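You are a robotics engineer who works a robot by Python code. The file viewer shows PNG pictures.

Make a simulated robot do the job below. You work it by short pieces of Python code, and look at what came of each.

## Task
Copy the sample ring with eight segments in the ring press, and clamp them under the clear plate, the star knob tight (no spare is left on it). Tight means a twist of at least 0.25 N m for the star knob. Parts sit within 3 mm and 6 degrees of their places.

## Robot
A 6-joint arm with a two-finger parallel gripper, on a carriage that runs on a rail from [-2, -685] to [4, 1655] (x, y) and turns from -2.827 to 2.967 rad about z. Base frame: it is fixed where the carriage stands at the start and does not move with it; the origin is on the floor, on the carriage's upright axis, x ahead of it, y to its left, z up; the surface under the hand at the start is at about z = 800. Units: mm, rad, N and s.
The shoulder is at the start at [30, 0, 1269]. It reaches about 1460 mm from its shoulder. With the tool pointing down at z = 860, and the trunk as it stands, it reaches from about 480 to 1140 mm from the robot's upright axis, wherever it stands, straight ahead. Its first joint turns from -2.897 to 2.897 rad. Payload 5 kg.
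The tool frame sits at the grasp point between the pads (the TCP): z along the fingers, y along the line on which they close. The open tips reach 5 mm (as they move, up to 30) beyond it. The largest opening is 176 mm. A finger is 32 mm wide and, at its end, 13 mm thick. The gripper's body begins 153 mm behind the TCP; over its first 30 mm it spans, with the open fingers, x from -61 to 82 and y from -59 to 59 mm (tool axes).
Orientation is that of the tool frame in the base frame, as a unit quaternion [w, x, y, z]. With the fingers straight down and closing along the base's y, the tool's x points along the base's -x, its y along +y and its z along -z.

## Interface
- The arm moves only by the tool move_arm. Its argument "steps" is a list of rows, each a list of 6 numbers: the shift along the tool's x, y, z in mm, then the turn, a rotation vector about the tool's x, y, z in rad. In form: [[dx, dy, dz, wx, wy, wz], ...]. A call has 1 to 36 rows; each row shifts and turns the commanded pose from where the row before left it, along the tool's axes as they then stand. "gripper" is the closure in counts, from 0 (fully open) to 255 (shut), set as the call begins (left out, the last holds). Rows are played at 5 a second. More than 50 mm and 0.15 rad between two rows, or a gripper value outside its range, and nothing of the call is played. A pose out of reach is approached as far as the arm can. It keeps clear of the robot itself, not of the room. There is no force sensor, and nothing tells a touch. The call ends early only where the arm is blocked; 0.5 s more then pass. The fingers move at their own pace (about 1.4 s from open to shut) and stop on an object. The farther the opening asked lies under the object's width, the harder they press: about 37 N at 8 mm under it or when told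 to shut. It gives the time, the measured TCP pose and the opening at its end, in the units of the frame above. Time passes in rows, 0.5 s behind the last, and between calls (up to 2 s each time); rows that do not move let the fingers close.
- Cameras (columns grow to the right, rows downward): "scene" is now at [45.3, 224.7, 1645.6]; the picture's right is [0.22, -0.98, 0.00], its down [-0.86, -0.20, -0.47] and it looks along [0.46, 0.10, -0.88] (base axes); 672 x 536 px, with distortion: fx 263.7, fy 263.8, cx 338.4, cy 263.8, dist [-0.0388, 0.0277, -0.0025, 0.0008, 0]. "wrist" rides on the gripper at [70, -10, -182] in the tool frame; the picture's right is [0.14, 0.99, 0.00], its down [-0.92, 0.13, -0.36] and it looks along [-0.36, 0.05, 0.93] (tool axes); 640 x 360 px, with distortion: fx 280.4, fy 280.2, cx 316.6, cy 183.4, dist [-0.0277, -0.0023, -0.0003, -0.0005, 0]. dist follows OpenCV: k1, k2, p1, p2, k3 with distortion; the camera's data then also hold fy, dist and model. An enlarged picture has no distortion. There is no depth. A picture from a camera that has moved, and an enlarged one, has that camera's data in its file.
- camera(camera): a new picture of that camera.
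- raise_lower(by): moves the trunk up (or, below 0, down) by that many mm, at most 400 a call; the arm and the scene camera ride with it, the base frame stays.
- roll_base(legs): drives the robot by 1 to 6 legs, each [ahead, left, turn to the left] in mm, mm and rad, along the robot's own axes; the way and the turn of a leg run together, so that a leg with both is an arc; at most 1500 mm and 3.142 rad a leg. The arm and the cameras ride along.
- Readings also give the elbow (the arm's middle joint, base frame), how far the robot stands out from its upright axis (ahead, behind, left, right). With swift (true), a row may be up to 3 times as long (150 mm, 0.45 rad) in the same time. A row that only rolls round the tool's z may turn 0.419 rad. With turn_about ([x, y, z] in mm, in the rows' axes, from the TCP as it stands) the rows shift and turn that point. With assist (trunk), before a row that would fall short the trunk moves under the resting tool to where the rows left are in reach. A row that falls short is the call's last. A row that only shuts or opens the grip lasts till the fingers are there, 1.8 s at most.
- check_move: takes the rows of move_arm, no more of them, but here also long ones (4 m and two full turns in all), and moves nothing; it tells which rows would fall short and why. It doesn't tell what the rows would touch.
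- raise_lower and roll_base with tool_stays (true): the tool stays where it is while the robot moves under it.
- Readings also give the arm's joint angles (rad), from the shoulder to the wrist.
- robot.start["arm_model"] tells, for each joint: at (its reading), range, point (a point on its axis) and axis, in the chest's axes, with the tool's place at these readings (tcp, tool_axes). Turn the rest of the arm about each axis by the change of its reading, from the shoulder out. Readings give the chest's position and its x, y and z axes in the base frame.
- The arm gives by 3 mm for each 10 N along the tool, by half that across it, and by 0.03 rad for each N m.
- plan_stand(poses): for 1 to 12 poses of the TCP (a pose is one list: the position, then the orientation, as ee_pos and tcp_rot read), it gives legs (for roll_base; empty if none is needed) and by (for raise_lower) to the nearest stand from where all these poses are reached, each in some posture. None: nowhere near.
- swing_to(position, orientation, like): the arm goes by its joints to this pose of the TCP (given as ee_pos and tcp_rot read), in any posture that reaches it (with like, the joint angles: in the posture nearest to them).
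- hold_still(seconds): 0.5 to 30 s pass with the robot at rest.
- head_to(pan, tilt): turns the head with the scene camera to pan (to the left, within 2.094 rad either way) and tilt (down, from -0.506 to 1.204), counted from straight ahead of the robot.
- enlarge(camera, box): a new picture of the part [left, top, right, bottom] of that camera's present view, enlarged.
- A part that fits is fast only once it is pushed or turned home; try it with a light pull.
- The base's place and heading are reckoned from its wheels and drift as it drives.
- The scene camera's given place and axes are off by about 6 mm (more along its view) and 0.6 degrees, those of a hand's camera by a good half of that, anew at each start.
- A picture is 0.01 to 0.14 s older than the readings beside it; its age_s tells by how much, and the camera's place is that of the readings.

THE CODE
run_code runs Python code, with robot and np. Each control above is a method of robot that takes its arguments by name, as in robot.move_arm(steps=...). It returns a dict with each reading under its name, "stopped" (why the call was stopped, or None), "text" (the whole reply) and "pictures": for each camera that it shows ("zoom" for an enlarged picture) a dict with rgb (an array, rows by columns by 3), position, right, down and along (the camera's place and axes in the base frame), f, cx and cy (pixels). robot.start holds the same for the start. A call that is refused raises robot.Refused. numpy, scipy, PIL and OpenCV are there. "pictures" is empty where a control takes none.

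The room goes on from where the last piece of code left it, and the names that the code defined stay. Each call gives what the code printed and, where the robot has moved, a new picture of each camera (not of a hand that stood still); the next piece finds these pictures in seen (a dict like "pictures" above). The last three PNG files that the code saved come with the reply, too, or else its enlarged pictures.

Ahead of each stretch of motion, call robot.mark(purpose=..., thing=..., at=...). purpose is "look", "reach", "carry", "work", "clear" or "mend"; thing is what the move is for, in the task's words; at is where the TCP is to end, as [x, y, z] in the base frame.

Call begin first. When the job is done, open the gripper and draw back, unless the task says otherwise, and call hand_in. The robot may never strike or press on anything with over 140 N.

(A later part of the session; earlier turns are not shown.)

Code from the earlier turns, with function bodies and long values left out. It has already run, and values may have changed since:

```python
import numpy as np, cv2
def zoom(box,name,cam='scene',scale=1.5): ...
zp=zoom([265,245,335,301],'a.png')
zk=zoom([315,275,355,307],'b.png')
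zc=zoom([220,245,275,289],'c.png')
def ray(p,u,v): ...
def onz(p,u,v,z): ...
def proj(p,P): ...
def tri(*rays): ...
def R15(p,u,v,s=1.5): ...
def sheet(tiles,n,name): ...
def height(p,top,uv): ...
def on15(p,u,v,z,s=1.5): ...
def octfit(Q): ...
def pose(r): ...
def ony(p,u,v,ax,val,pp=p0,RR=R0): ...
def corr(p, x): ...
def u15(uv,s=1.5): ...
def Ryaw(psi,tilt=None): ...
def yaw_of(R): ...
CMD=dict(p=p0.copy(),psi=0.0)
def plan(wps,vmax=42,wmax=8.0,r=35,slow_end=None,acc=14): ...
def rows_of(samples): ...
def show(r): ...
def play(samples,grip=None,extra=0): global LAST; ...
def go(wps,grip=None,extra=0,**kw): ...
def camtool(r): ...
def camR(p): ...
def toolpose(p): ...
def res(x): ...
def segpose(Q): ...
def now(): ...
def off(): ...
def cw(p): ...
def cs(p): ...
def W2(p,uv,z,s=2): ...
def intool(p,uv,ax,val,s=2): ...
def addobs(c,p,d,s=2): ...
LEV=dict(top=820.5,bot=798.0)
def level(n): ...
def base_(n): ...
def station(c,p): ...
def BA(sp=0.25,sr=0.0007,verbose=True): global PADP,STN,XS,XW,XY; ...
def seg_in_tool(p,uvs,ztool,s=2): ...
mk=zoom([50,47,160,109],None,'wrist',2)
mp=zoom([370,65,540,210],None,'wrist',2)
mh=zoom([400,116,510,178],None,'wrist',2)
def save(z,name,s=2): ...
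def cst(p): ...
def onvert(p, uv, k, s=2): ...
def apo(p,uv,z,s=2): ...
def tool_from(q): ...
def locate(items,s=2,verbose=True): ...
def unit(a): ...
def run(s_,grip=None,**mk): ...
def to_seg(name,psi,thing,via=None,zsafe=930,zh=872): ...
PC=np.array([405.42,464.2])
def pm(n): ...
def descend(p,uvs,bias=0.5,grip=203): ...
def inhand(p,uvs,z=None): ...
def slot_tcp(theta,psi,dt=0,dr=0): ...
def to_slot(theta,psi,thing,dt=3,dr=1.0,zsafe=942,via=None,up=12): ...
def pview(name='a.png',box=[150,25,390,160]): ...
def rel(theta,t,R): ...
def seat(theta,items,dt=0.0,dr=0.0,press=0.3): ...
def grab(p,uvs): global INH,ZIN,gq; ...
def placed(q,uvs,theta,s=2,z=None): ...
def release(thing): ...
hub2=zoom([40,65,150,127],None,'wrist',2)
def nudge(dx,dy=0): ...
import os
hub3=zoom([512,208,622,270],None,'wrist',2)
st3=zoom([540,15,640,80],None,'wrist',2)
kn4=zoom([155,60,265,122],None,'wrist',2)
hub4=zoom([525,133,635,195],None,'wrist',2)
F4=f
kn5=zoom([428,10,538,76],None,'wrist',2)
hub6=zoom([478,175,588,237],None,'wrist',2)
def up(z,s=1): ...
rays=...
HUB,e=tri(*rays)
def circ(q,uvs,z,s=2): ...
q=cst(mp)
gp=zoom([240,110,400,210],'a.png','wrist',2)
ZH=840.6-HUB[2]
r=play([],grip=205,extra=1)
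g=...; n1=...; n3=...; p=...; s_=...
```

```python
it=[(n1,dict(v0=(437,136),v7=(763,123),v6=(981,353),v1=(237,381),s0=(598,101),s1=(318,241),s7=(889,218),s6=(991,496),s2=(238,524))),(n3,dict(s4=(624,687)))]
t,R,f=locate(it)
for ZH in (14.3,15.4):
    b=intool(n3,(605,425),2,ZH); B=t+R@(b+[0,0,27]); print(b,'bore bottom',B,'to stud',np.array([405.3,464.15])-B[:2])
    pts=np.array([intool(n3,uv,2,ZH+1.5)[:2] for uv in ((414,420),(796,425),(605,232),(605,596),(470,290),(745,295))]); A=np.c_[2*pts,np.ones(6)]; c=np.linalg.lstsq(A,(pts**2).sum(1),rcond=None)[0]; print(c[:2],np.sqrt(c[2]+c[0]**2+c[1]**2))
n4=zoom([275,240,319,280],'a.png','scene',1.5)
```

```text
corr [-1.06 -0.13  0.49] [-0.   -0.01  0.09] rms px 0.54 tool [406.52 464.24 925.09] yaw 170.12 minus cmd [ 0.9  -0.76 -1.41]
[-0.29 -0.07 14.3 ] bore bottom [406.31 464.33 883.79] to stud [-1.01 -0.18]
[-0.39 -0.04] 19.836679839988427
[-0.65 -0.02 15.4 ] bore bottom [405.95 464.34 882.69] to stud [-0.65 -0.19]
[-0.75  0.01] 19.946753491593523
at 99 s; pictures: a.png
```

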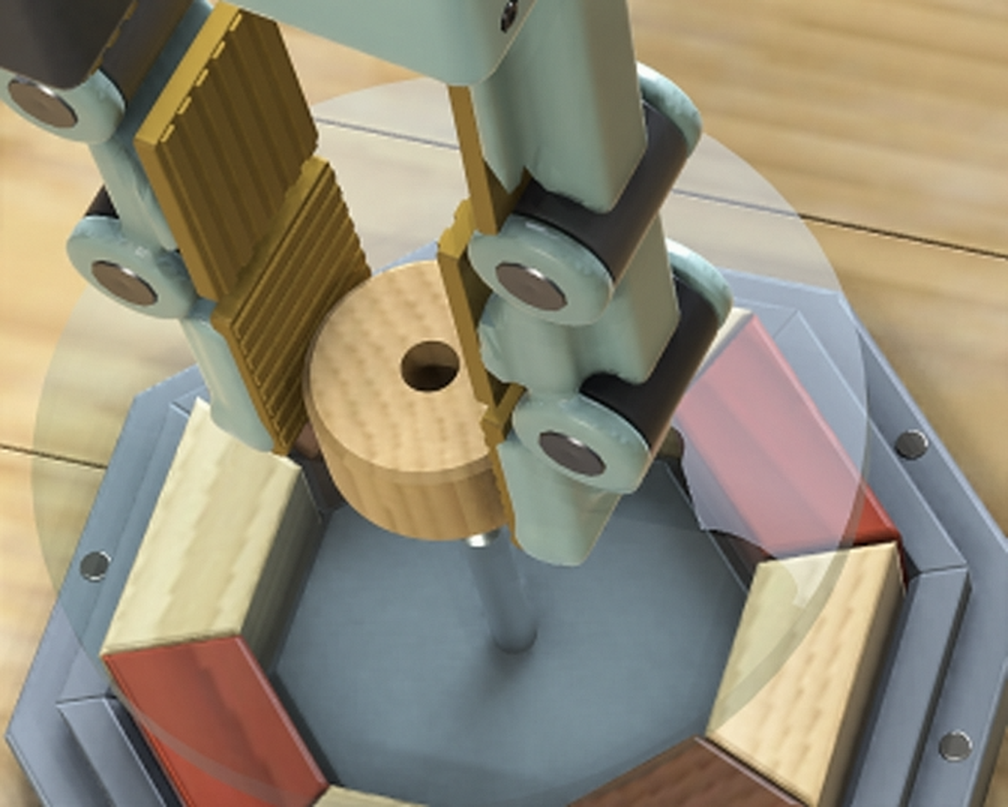

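```python
ZH=14.8
g=CMD['p'][:2]+[-0.8,-0.2]; z=CMD['p'][2]
go([(g[0],g[1],z-3,170),(g[0],g[1],z-16,170)],vmax=4,acc=3,r=1.5)
n3=zoom([240,110,400,210],'b.png','wrist',2); print(toolpose(n3)[0])
```

```text
t 100.2 pos [406.8 463.8 908.9] yaw 169.90 tilt [0.0002, 0.002] grip 39.6 err [ 1.98 -1.   -1.6 ] stopped None j [-0.89, 0.773, 0.0, 2.225, 0.003, 0.143, -2.08]
[405.64 465.   908.86]
at 100 s; pictures: scene, wrist, b.png
```

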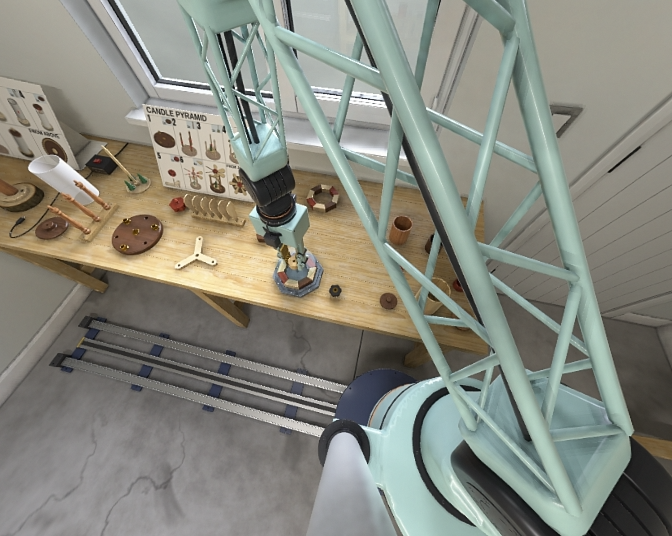

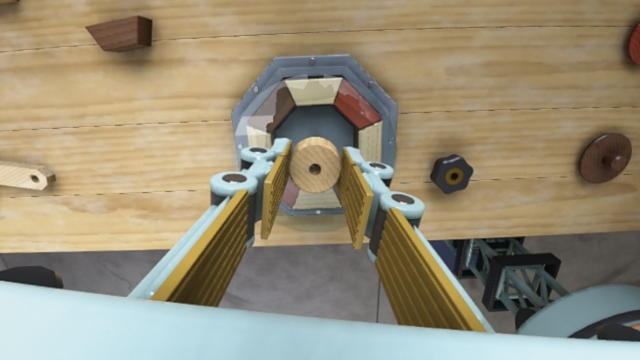

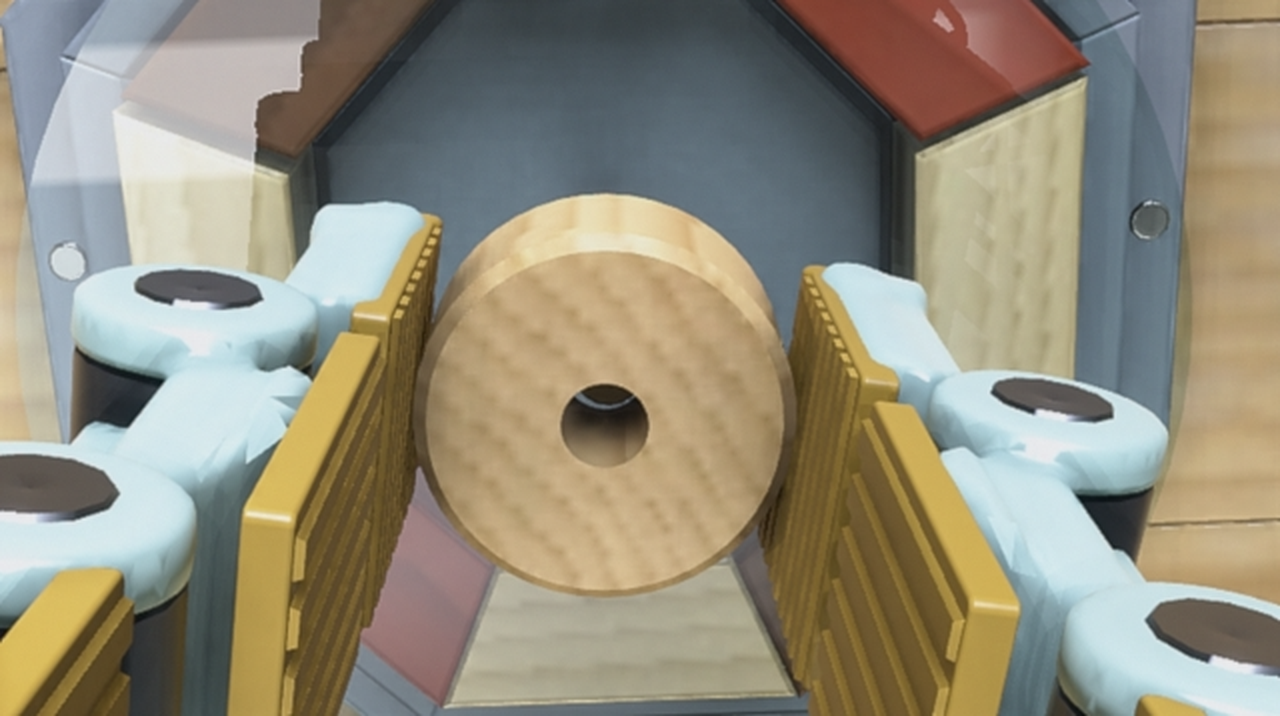

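```python
g=CMD['p'][:2]
go([(g[0],g[1],877.3,170)],vmax=10,acc=4,slow_end=(5,3))
n3=zoom([240,110,400,210],'b.png','wrist',2); print(toolpose(n3)[0]); n4=zoom([275,247,319,287],'a.png','scene',1.5)
KN,e=tri(ray(F4(kn4),310,185),ray(cw(kn5),333.5,545.5-358),ray(cst(mk),*u15((590,361),2)),ray(cs(zk),*u15((509,374)))); print(KN,e)
q=F4(kn4); zk_=KN[2]
print('bore',circ(q,[(555,365),(685,375),(612,305),(628,438)],zk_),'brass',circ(q,[(487,350),(752,385),(605,232),(640,508)],zk_))
for uv in ((405,108),(685,61),(922,335),(828,624),(578,660),(332,385),(555,89),(822,205),(887,470),(705,637),(440,531),(368,262)):
    X=onz(q,*u15(uv,2),zk_-1.2)[:2]-circ(q,[(487,350),(752,385),(605,232),(640,508)],zk_)[0]; print(round(np.linalg.norm(X),2),round(np.degrees(np.arctan2(X[1],X[0])),1))
print('head thickness',height(cst(mk),onz(cst(mk),*u15((863,358),2),zk_-1.2),u15((955,360),2))+1.2)
```

```text
t 102.0 pos [405.  465.3 877.4] yaw 169.90 tilt [0.0002, 0.002] grip 39.6 err [0.18 0.5  0.1 ] stopped None j [-0.89, 0.827, 0.0, 2.224, 0.0, 0.091, -2.075]
[405.04 464.42 876.84]
[367.81 322.06 821.58] [0.25, 0.25, 0.02, 0.08]
bore (array([368.05, 322.25]), np.float64(4.36), np.float64(0.04)) brass (array([368.06, 322.22]), np.float64(8.96), np.float64(0.01))
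20.79 -135.5
20.69 169.2
20.67 104.4
20.71 42.8
20.43 -9.6
20.33 -79.5
18.01 -165.0
18.15 133.9
18.37 77.1
18.15 17.6
17.95 -45.8
17.93 -105.2
head thickness 12.79384180180018
at 102 s; pictures: scene, wrist, b.png, a.png
```

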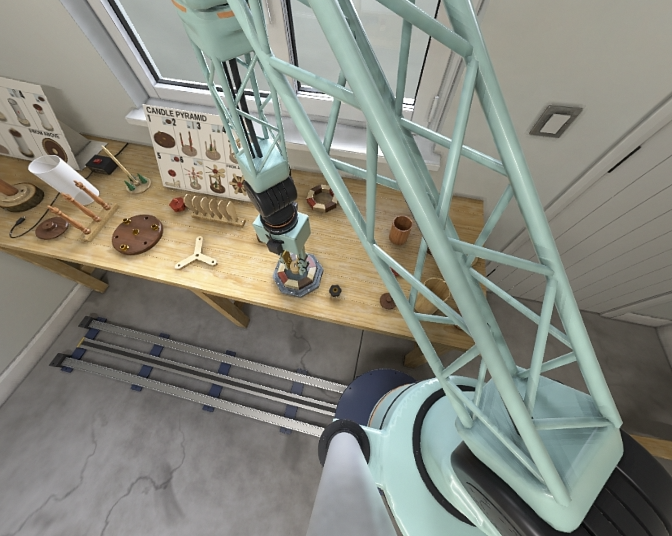

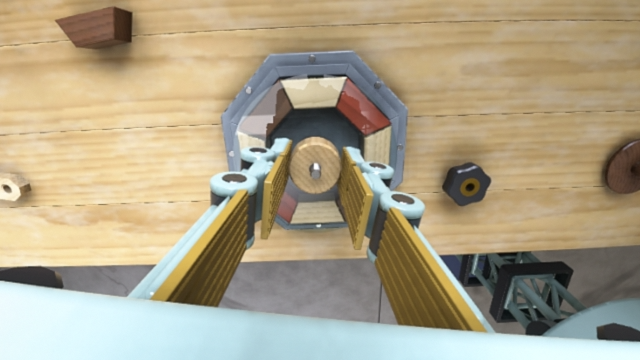

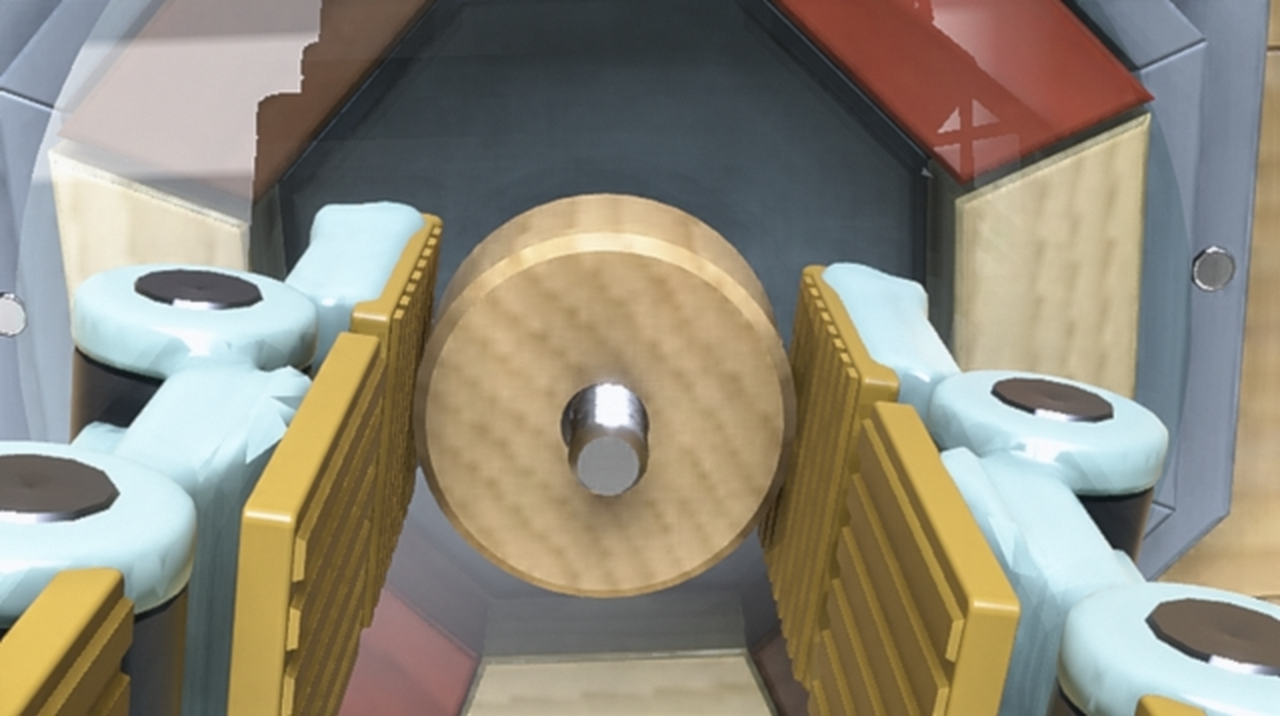

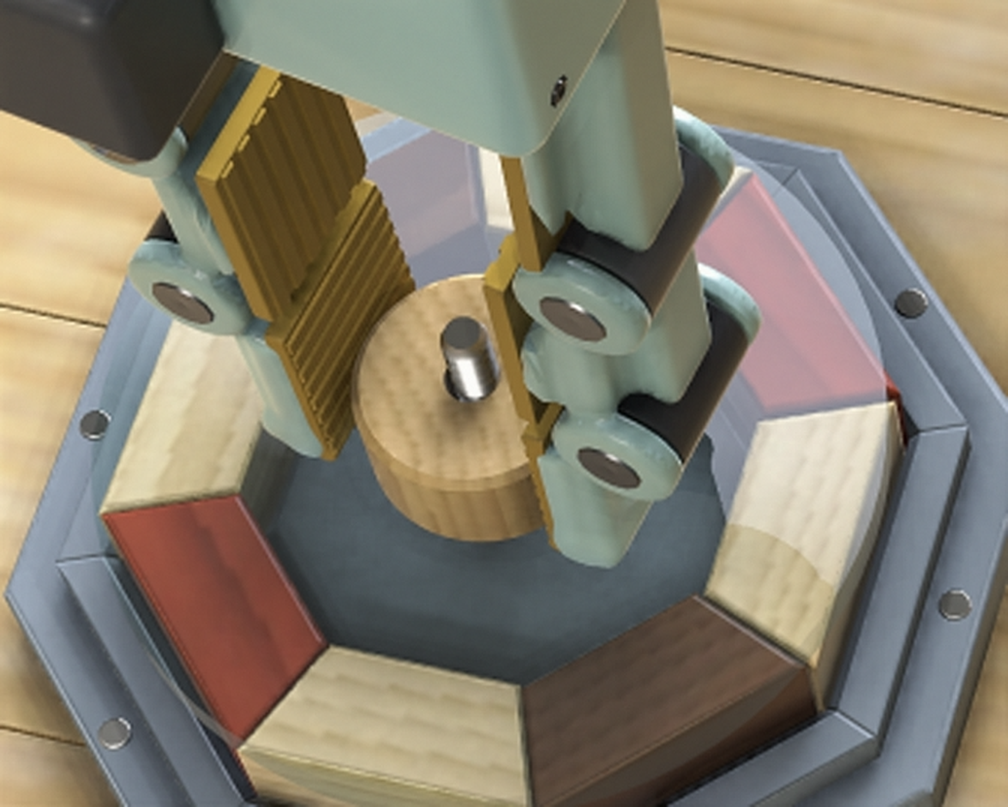

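```python
robot.mark(purpose='clear',thing='clear plate',at=[float(PC[0]),float(PC[1]),925])
play([],grip=178,extra=1)
p=CMD['p'].copy(); g=np.array([367.9,322.1])-np.array([0,-0.8])
s_=plan([(p[0],p[1],938,170),(g[0],g[1],915,165),(g[0],g[1],840.3,165)],r=[25,35],slow_end=(20,12))
run(s_,purpose='reach',thing='star knob',at=[367.9,322.1,839.5])
gp=zoom([240,110,400,210],'a.png','wrist',2); rg=zoom([270,248,330,300],'b.png','scene',1.5)
```

```text
t 102.5 pos [404.8 464.1 877. ] yaw 169.90 tilt [0.0002, 0.002] grip 52.7 err [-0.02 -0.7  -0.3 ] stopped None j [-0.89, 0.829, 0.0, 2.224, 0.003, 0.087, -2.08]
t 104.9 pos [368.9 321.6 839.2] yaw 165.05 tilt [0.002, -0.0003] grip 53.6 err [ 1.  -1.3 -1.1] stopped None j [-0.761, 0.897, 0.0, 2.487, 0.005, -0.241, -2.126]
at 105 s; pictures: scene, wrist, a.png, b.png
```

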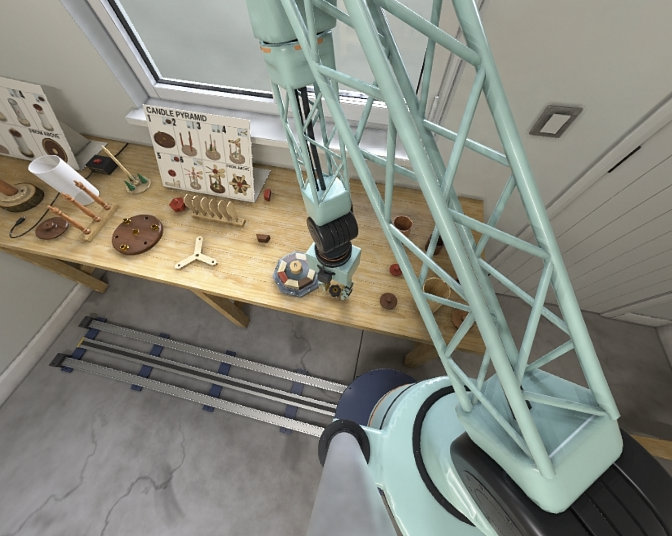

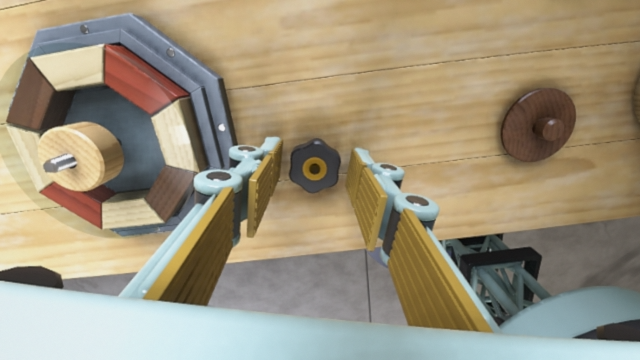

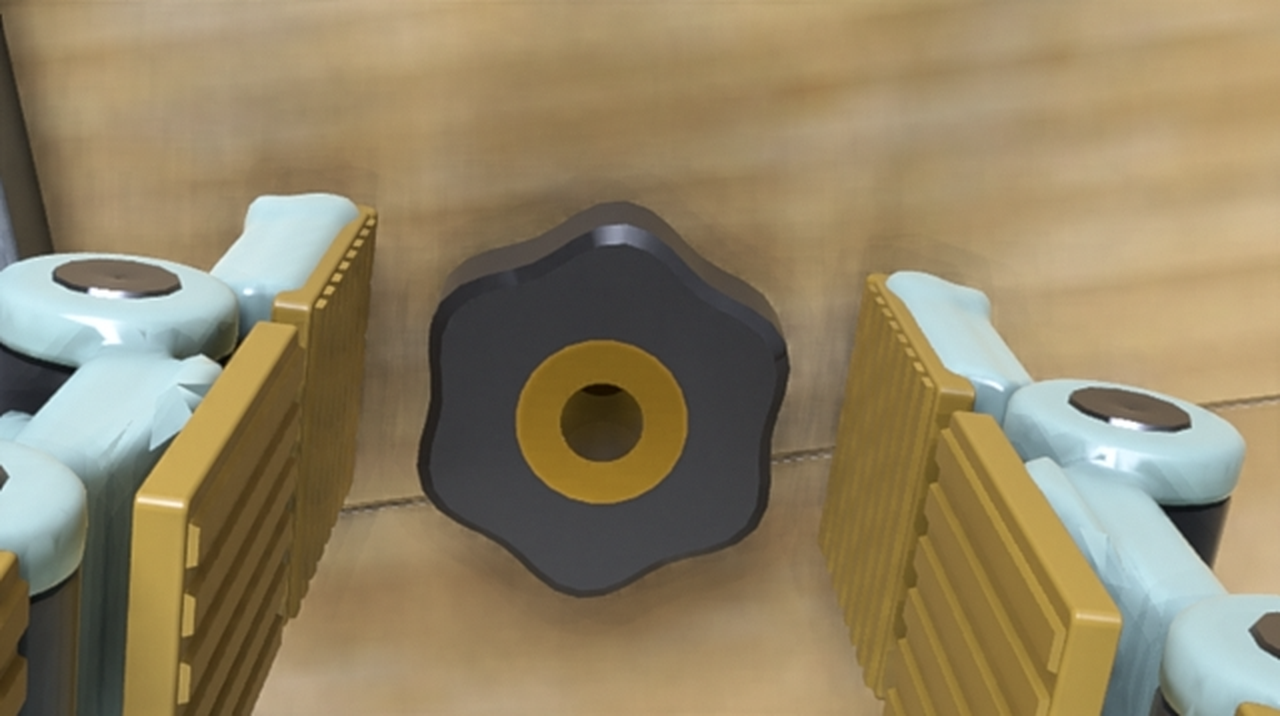

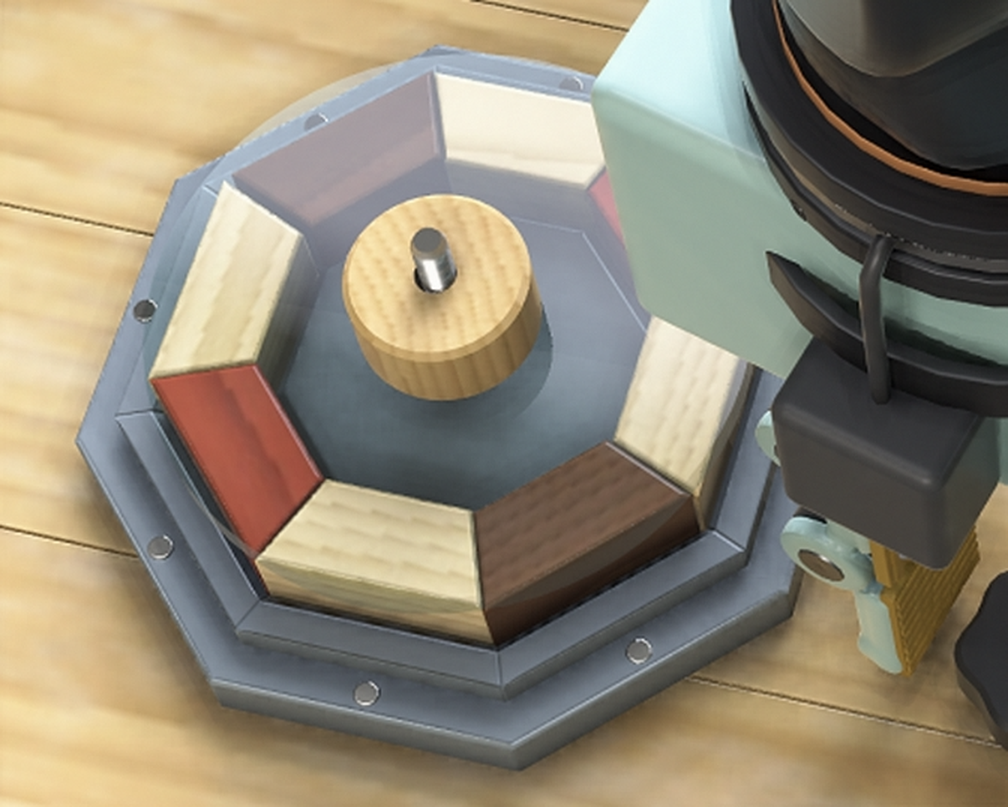

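```python
print(intool(gp,(602,422),2,18.0),toolpose(gp)[0])
r=play([],grip=209,extra=1)
gq=zoom([240,110,400,210],'a.png','wrist',2); print(toolpose(gq)[0])
```

```text
[-1.22 -0.27 18.  ] [369.23 321.38 837.76]
t 106.5 pos [368.9 321.7 839.2] yaw 165.05 tilt [0.002, -0.0003] grip 40.0 err [ 1.  -1.2 -1.1] stopped None j [-0.761, 0.897, 0.0, 2.487, 0.005, -0.243, -2.126]
[369.27 321.43 837.75]
at 107 s; pictures: scene, wrist, a.png
```

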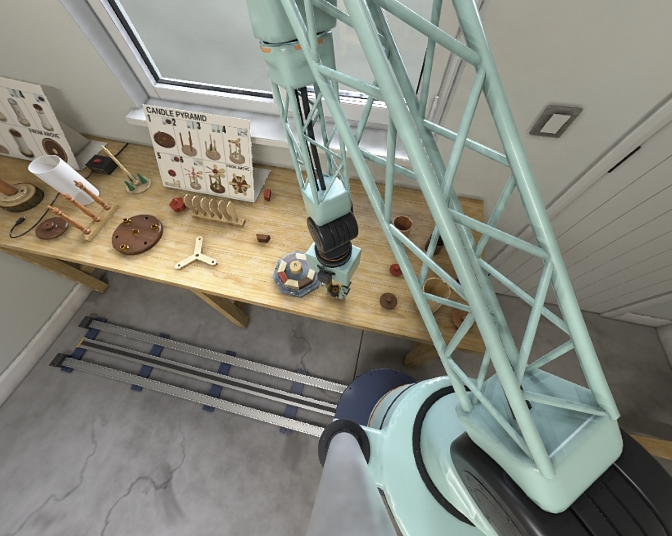

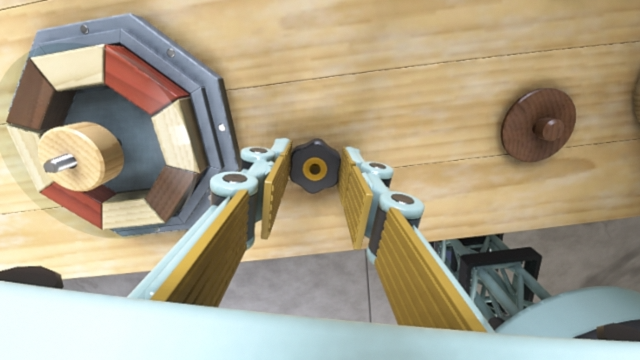

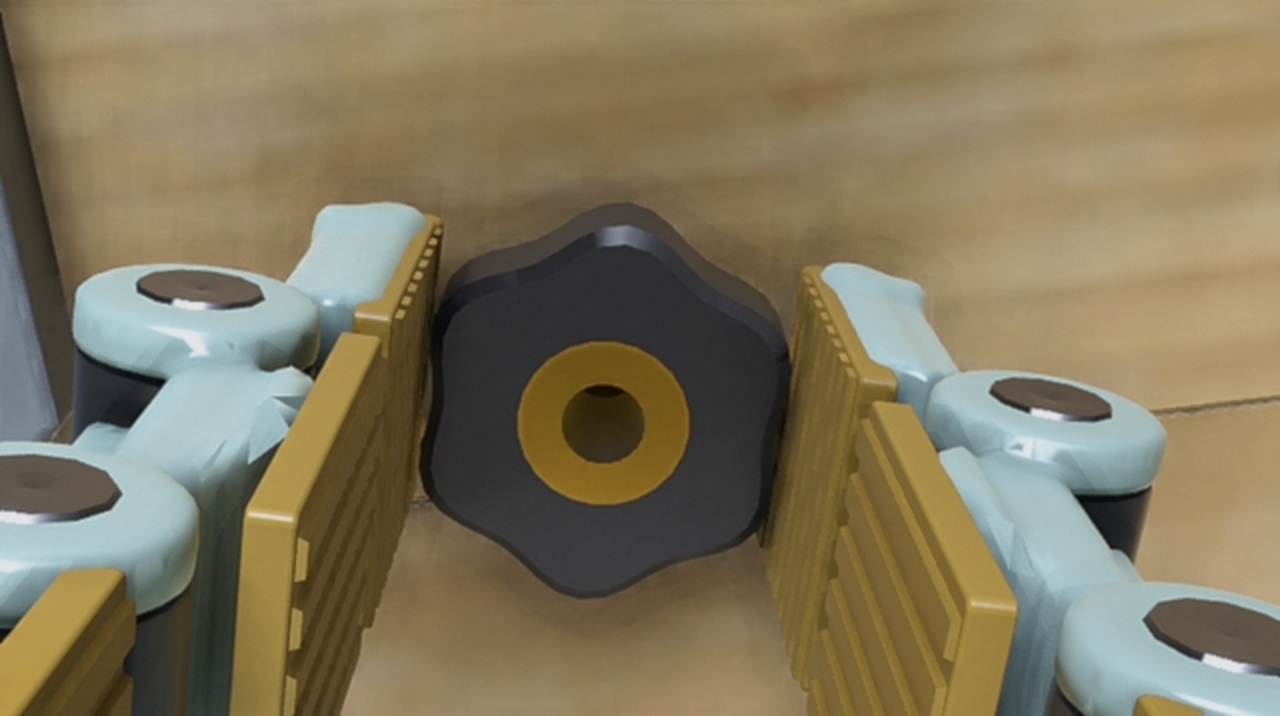

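```python
ZK=17.5; KB=intool(gq,(603.5,423.5),2,ZK); print(KB)
AX=np.array([405.3,464.15])
p=CMD['p'].copy(); g=AX-(Ryaw(212)@np.r_[KB[:2],0])[:2]-np.array([0.7,-0.6])
s_=plan([(p[0],p[1],940,170),(g[0],g[1],942,212),(g[0],g[1],926,212)],r=[45,12],vmax=35,acc=10,slow_end=(12,7))
run(s_,purpose='carry',thing='star knob',at=[float(AX[0]),float(AX[1]),915])
n1=zoom([200,45,440,180],'a.png','wrist',2); n3=zoom([240,110,400,210],'b.png','wrist',2); n4=zoom([275,240,319,280],'c.png','scene',1.5)
```

```text
[-1.2  -0.11 17.5 ]
t 109.4 pos [405.7 464.3 925.9] yaw -147.95 tilt [0.0, 0.0] grip 40.0 err [ 0.03 -0.99 -0.1 ] stopped None j [-0.89, 0.745, 0.0, 2.227, 0.005, 0.168, -2.815]
at 109 s; pictures: scene, wrist, a.png, b.png, c.png
```

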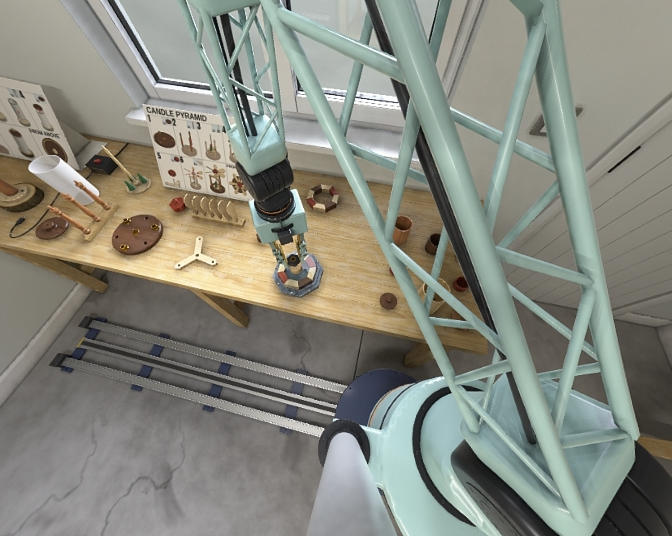

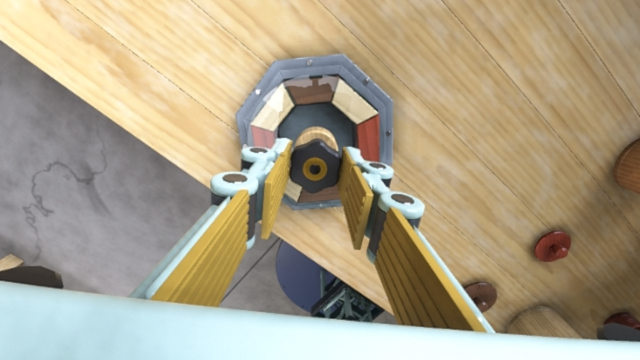

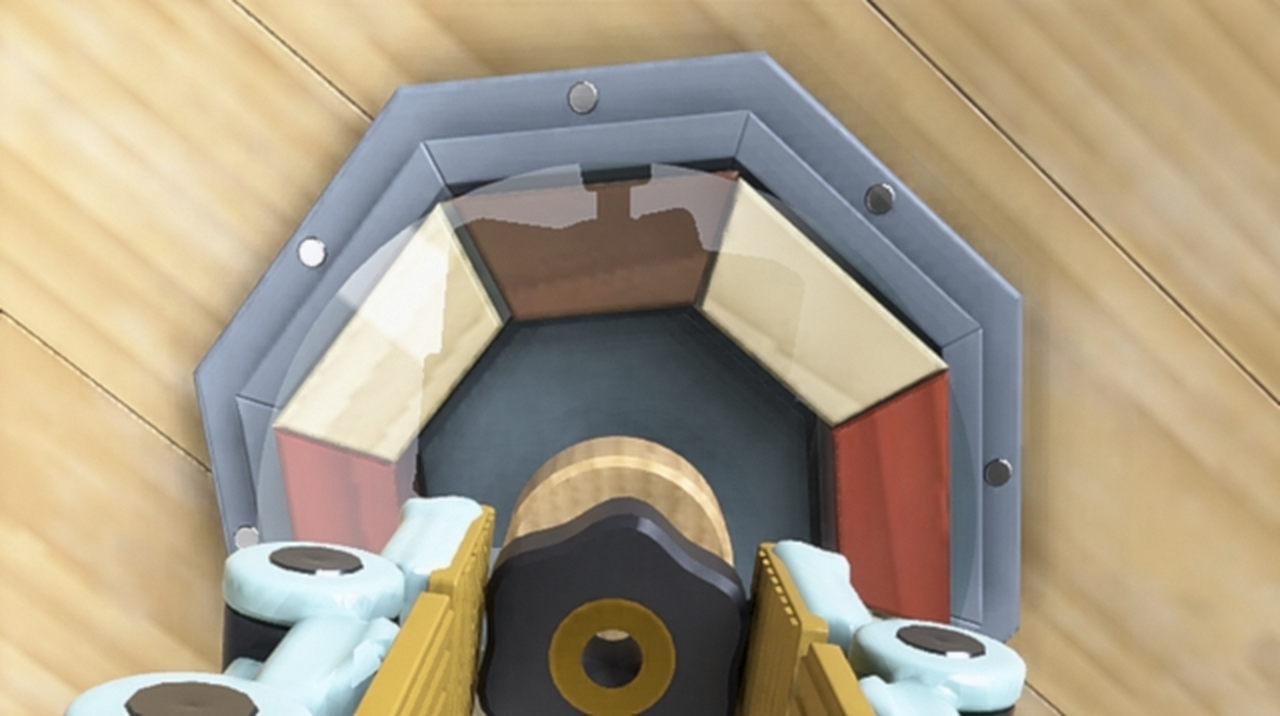

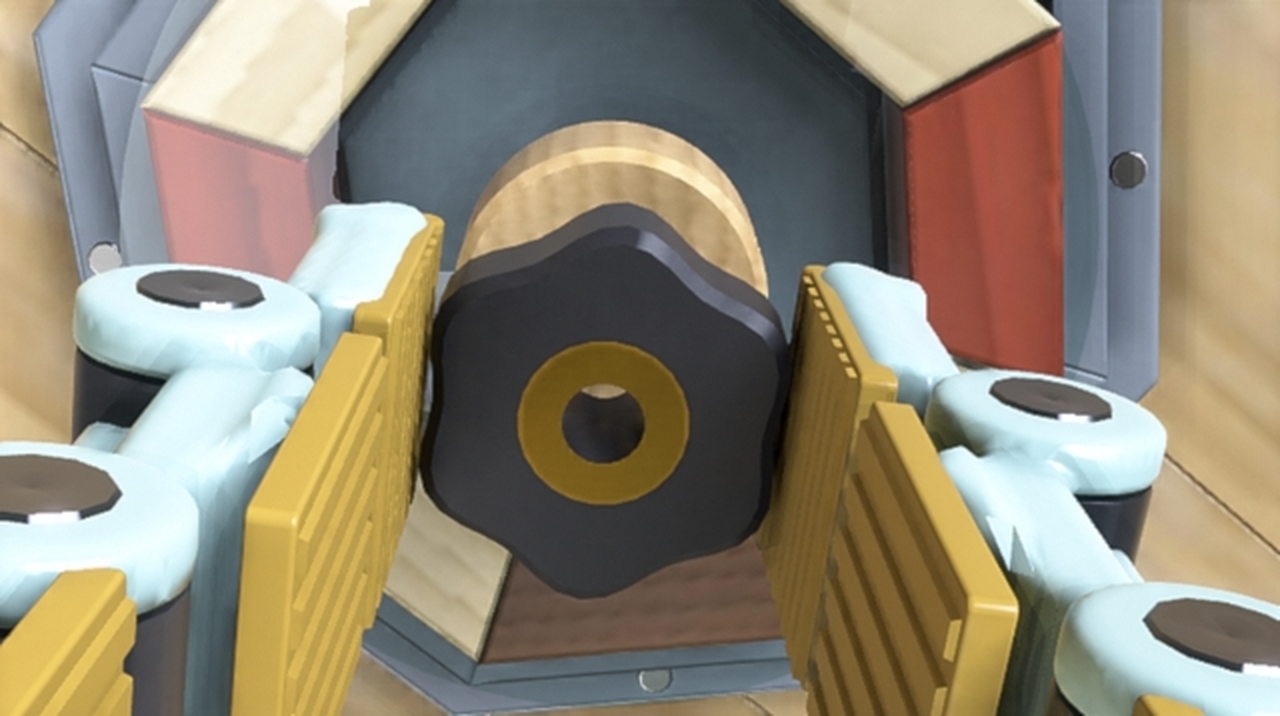

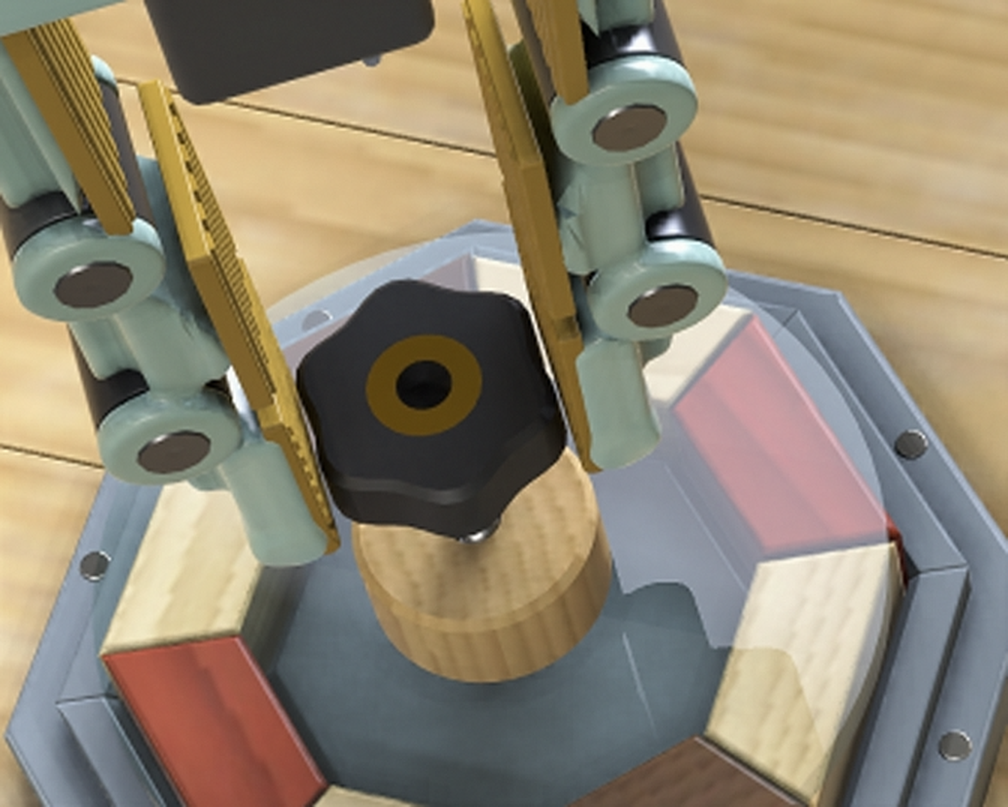

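```python
it=[(n1,dict(s1=(583,97),s2=(312,251),s0=(879,198),s7=(998,472),v1=(423,141),v0=(749,111),v2=(235,396),v7=(982,329))),(n3,dict(s5=(655,679)))]
t,R,f=locate(it)
B=t+R@(KB+[0,0,23.6]); print('bore bottom',B,'to stud',AX-B[:2])
X,e=tri(ray(f(n3),*u15((603.5,423.5),2)),ray(cs(n4),*u15((424,385)))); print('knob top by both',X,e,'in tool',R.T@(X-t))
for n,uv in dict(s2=(95,565),s7=(911,444),s6=(955,746)).items(): print(n,onz(cs(n4),*u15(uv),LEV['scr'])-pm(n))
def knob_z(p,uv,s=1.5):
    o,d=ray(cs(p),*u15(uv,s)); k=((AX-o[:2])@d[:2])/(d[:2]@d[:2]); X=o+k*d; return round(X[2],2),round(float(np.cross(d[:2]/np.linalg.norm(d[:2]),X[:2]-AX)),2)
print(knob_z(n4,(424,385)), 'stud',knob_z(zp,(433,268)))
```

```text
corr [-0.06 -0.85 -1.  ] [-0.   -0.01  0.14] rms px 0.38 tool [404.77 464.99 925.48] yaw -147.85 minus cmd [-0.9  -0.31 -0.52]
bore bottom [403.77 464.56 884.38] to stud [ 1.53 -0.41]
knob top by both [404.12 464.8  909.48] [0.01, 0.01] in tool [-0.7  -0.17 15.99]
s2 [0.27 0.41 0.  ]
s7 [0.19 0.05 0.  ]
s6 [-0.01 -0.03  0.  ]
(np.float64(908.42), 1.19) stud (np.float64(877.43), -0.04)
at 109 s; pictures: none, as the robot has not moved
```

```python
g=CMD['p'][:2]+[1.3,-0.55]; z=CMD['p'][2]
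go([(g[0],g[1],z-3,212),(g[0],g[1],z-11.5,212)],vmax=3,acc=2,r=1.5)
KB=np.array([-0.9,-0.12,16.7])
def brass(p):
    # centre of the brass ring's outline
    im=p['rgb'].astype(float); r,g,b=im[...,0],im[...,1],im[...,2]
    m=((r>b*1.9+8)&(r>g*1.08)&(r>45)).astype(np.uint8)
    m=cv2.morphologyEx(m,cv2.MORPH_OPEN,np.ones((3,3),np.uint8))
    cs_,h=cv2.findContours(m,cv2.RETR_CCOMP,cv2.CHAIN_APPROX_NONE); out=[]
    for c,hh in zip(cs_,h[0]):
        if len(c)>60 and hh[3]<0:
            (x,y),(a,bb),ang=cv2.fitEllipse(c); fill=cv2.contourArea(c)/(np.pi*a*bb/4)
            if 0.96<fill<1.03 and min(a,bb)/max(a,bb)>0.78 and 65<max(a,bb)<110 and hh[2]>=0: out.append((round(x,2),round(y,2),round(a,1),round(bb,1)))
    return out
def look(tag=''):
    global n3,n4
    n3=zoom([240,110,400,210],'a.png','wrist',2); n4=zoom([275,240,319,280],'b.png','scene',1.5)
    bw,bs=brass(n3),brass(n4); print(tag,'tool',toolpose(n3)[0],'cmd',CMD['p'],'wrist brass',bw,'scene brass',bs,[knob_z(n4,b[:2],1) for b in bs])
print('before',brass(n3),brass(n4),[knob_z(n4,b[:2],1) for b in brass(n4)])
look()
```

```text
t 110.7 pos [407.3 463.8 915. ] yaw -148.06 tilt [-0.0019, -0.0006] grip 40.0 err [ 0.33 -0.94  0.5 ] stopped None j [-0.888, 0.764, 0.0, 2.225, 0.007, 0.15, -2.82]
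before [(301.26, 211.04, 80.3, 85.0)] [(282.15, 256.33, 65.3, 77.0)] [(np.float64(908.55), 1.25)]
 tool [408.07 464.26 914.38] cmd [406.97 464.74 914.5 ] wrist brass [(301.29, 211.08, 80.3, 85.1)] scene brass [(294.99, 273.18, 64.7, 76.0)] [(np.float64(899.34), -0.24)]
at 111 s; pictures: scene, wrist, a.png, b.png
```

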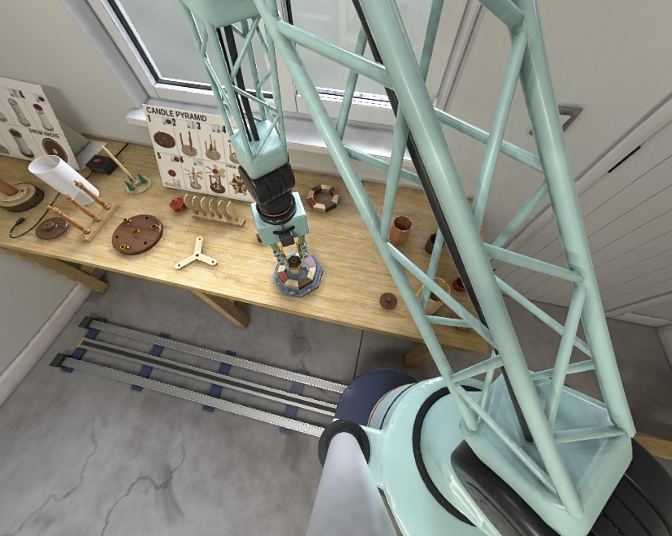

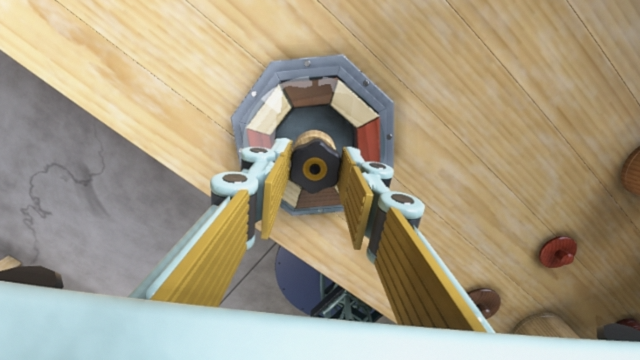

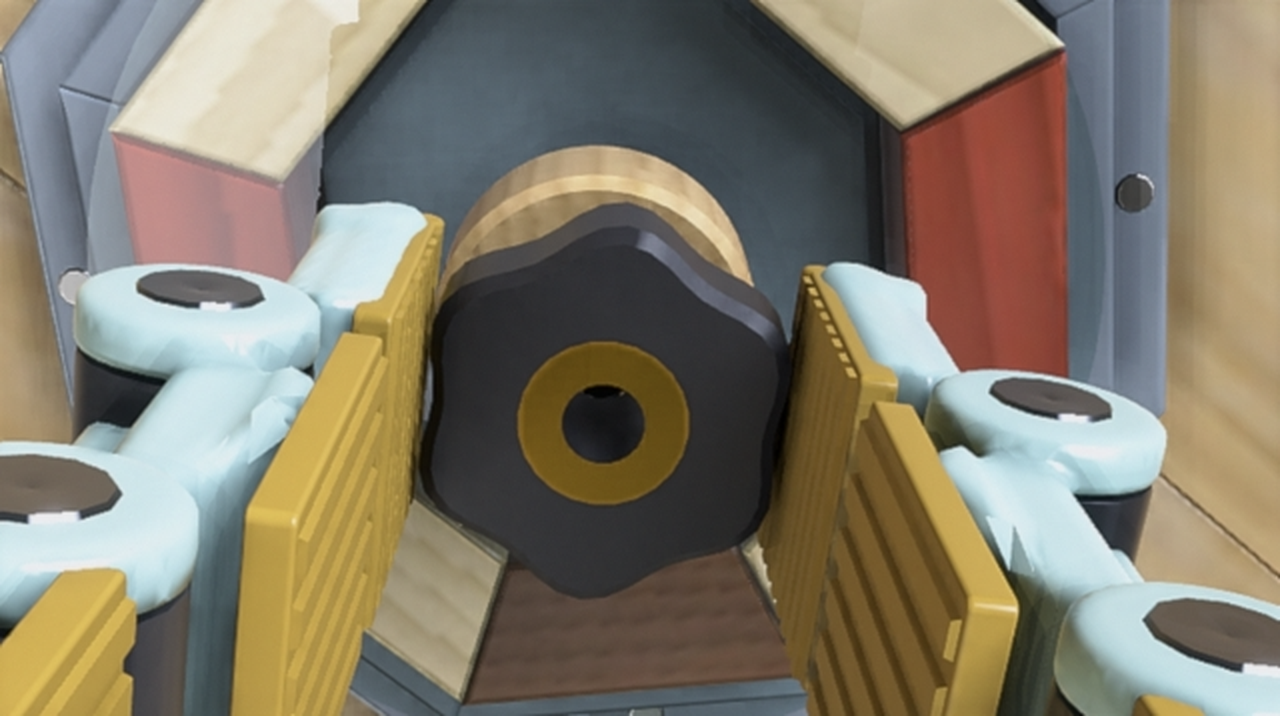

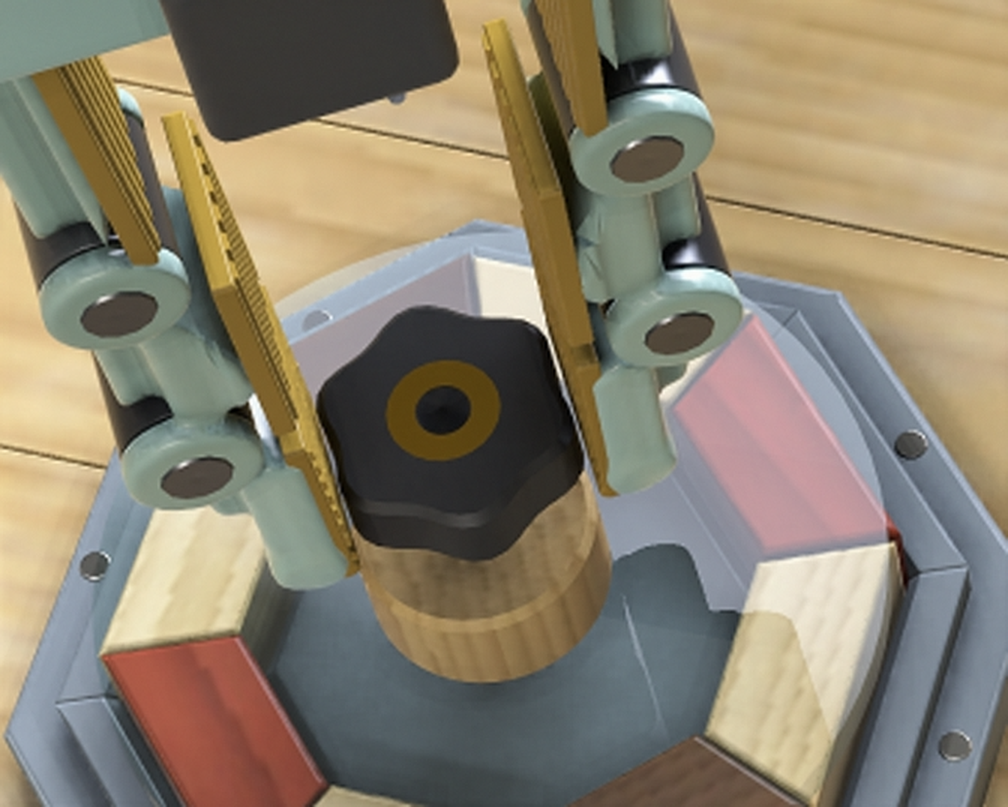

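```python
g=CMD['p'][:2]; z=CMD['p'][2]
go([(g[0],g[1],z-2.5,212)],vmax=2,acc=2)
look()
```

```text
t 111.4 pos [406.4 463.4 912. ] yaw -148.06 tilt [-0.0019, -0.0006] grip 40.0 err [-0.57 -1.34  0.  ] stopped None j [-0.888, 0.77, 0.0, 2.225, 0.007, 0.147, -2.82]
 tool [407.25 462.73 911.  ] cmd [406.97 464.74 912.  ] wrist brass [(301.22, 211.04, 80.3, 85.0)] scene brass [(296.98, 279.51, 64.6, 75.6)] [(np.float64(896.31), -0.19)]
at 111 s; pictures: scene, wrist, a.png, b.png
```

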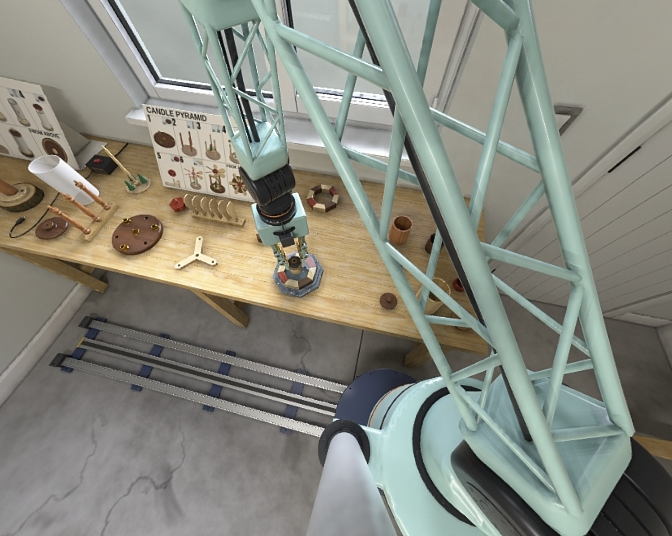

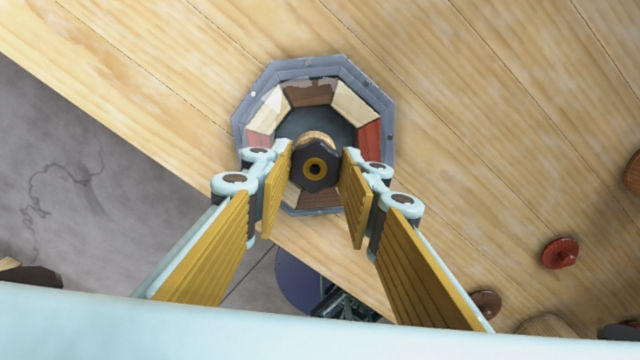

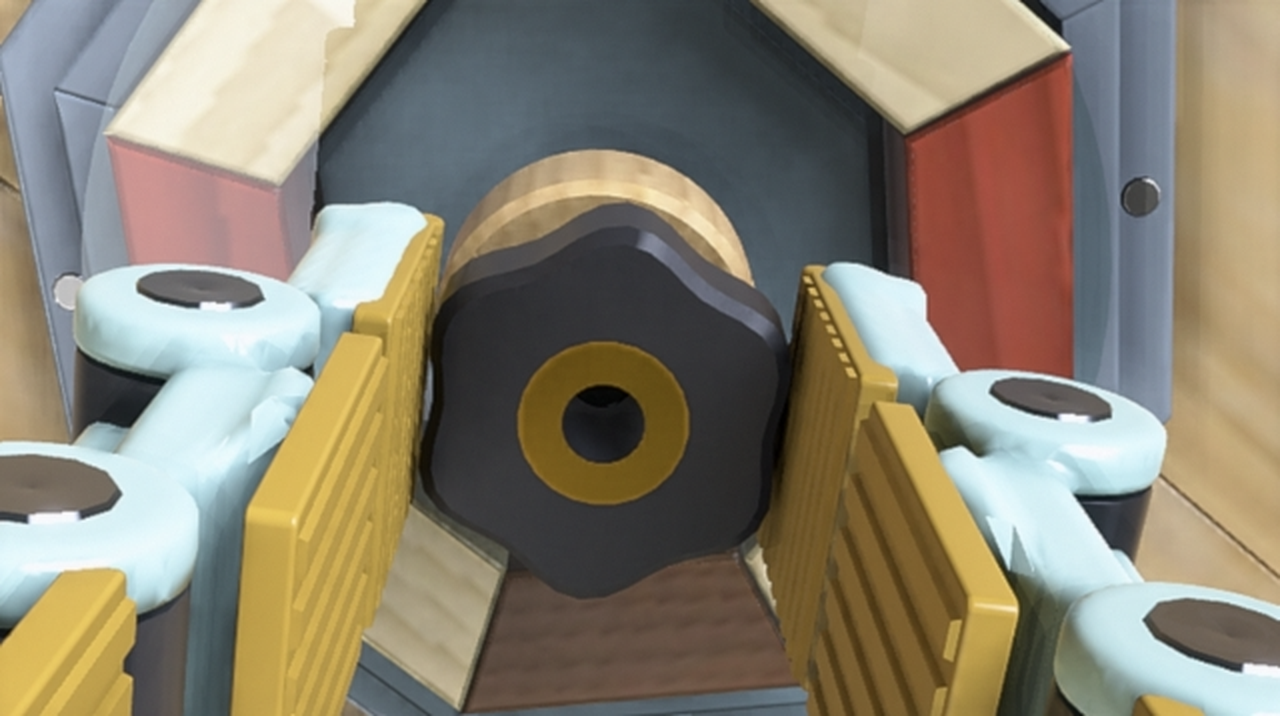

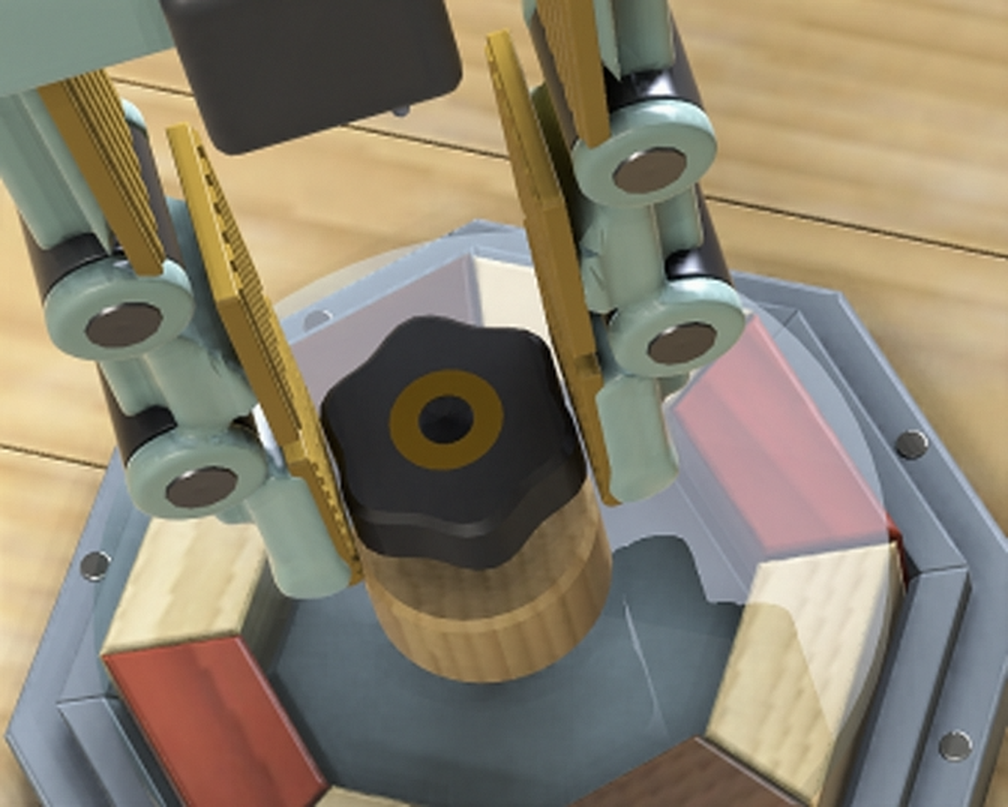

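```python
g=CMD['p'][:2]; z=CMD['p'][2]
go([(g[0],g[1],z-5,212)],vmax=2.5,acc=2)
look(); os.remove('a.png')
```

```text
t 112.2 pos [407.8 464.2 908.5] yaw -148.06 tilt [-0.0019, -0.0006] grip 40.0 err [ 0.83 -0.54  1.5 ] stopped None j [-0.887, 0.775, 0.0, 2.225, 0.014, 0.141, -2.827]
 tool [407.37 463.84 908.33] cmd [406.97 464.74 907.  ] wrist brass [(301.33, 211.48, 79.9, 84.9)] scene brass [(297.88, 286.75, 64.4, 75.5)] [(np.float64(892.85), 0.17)]
at 112 s; pictures: scene, wrist, b.png
```

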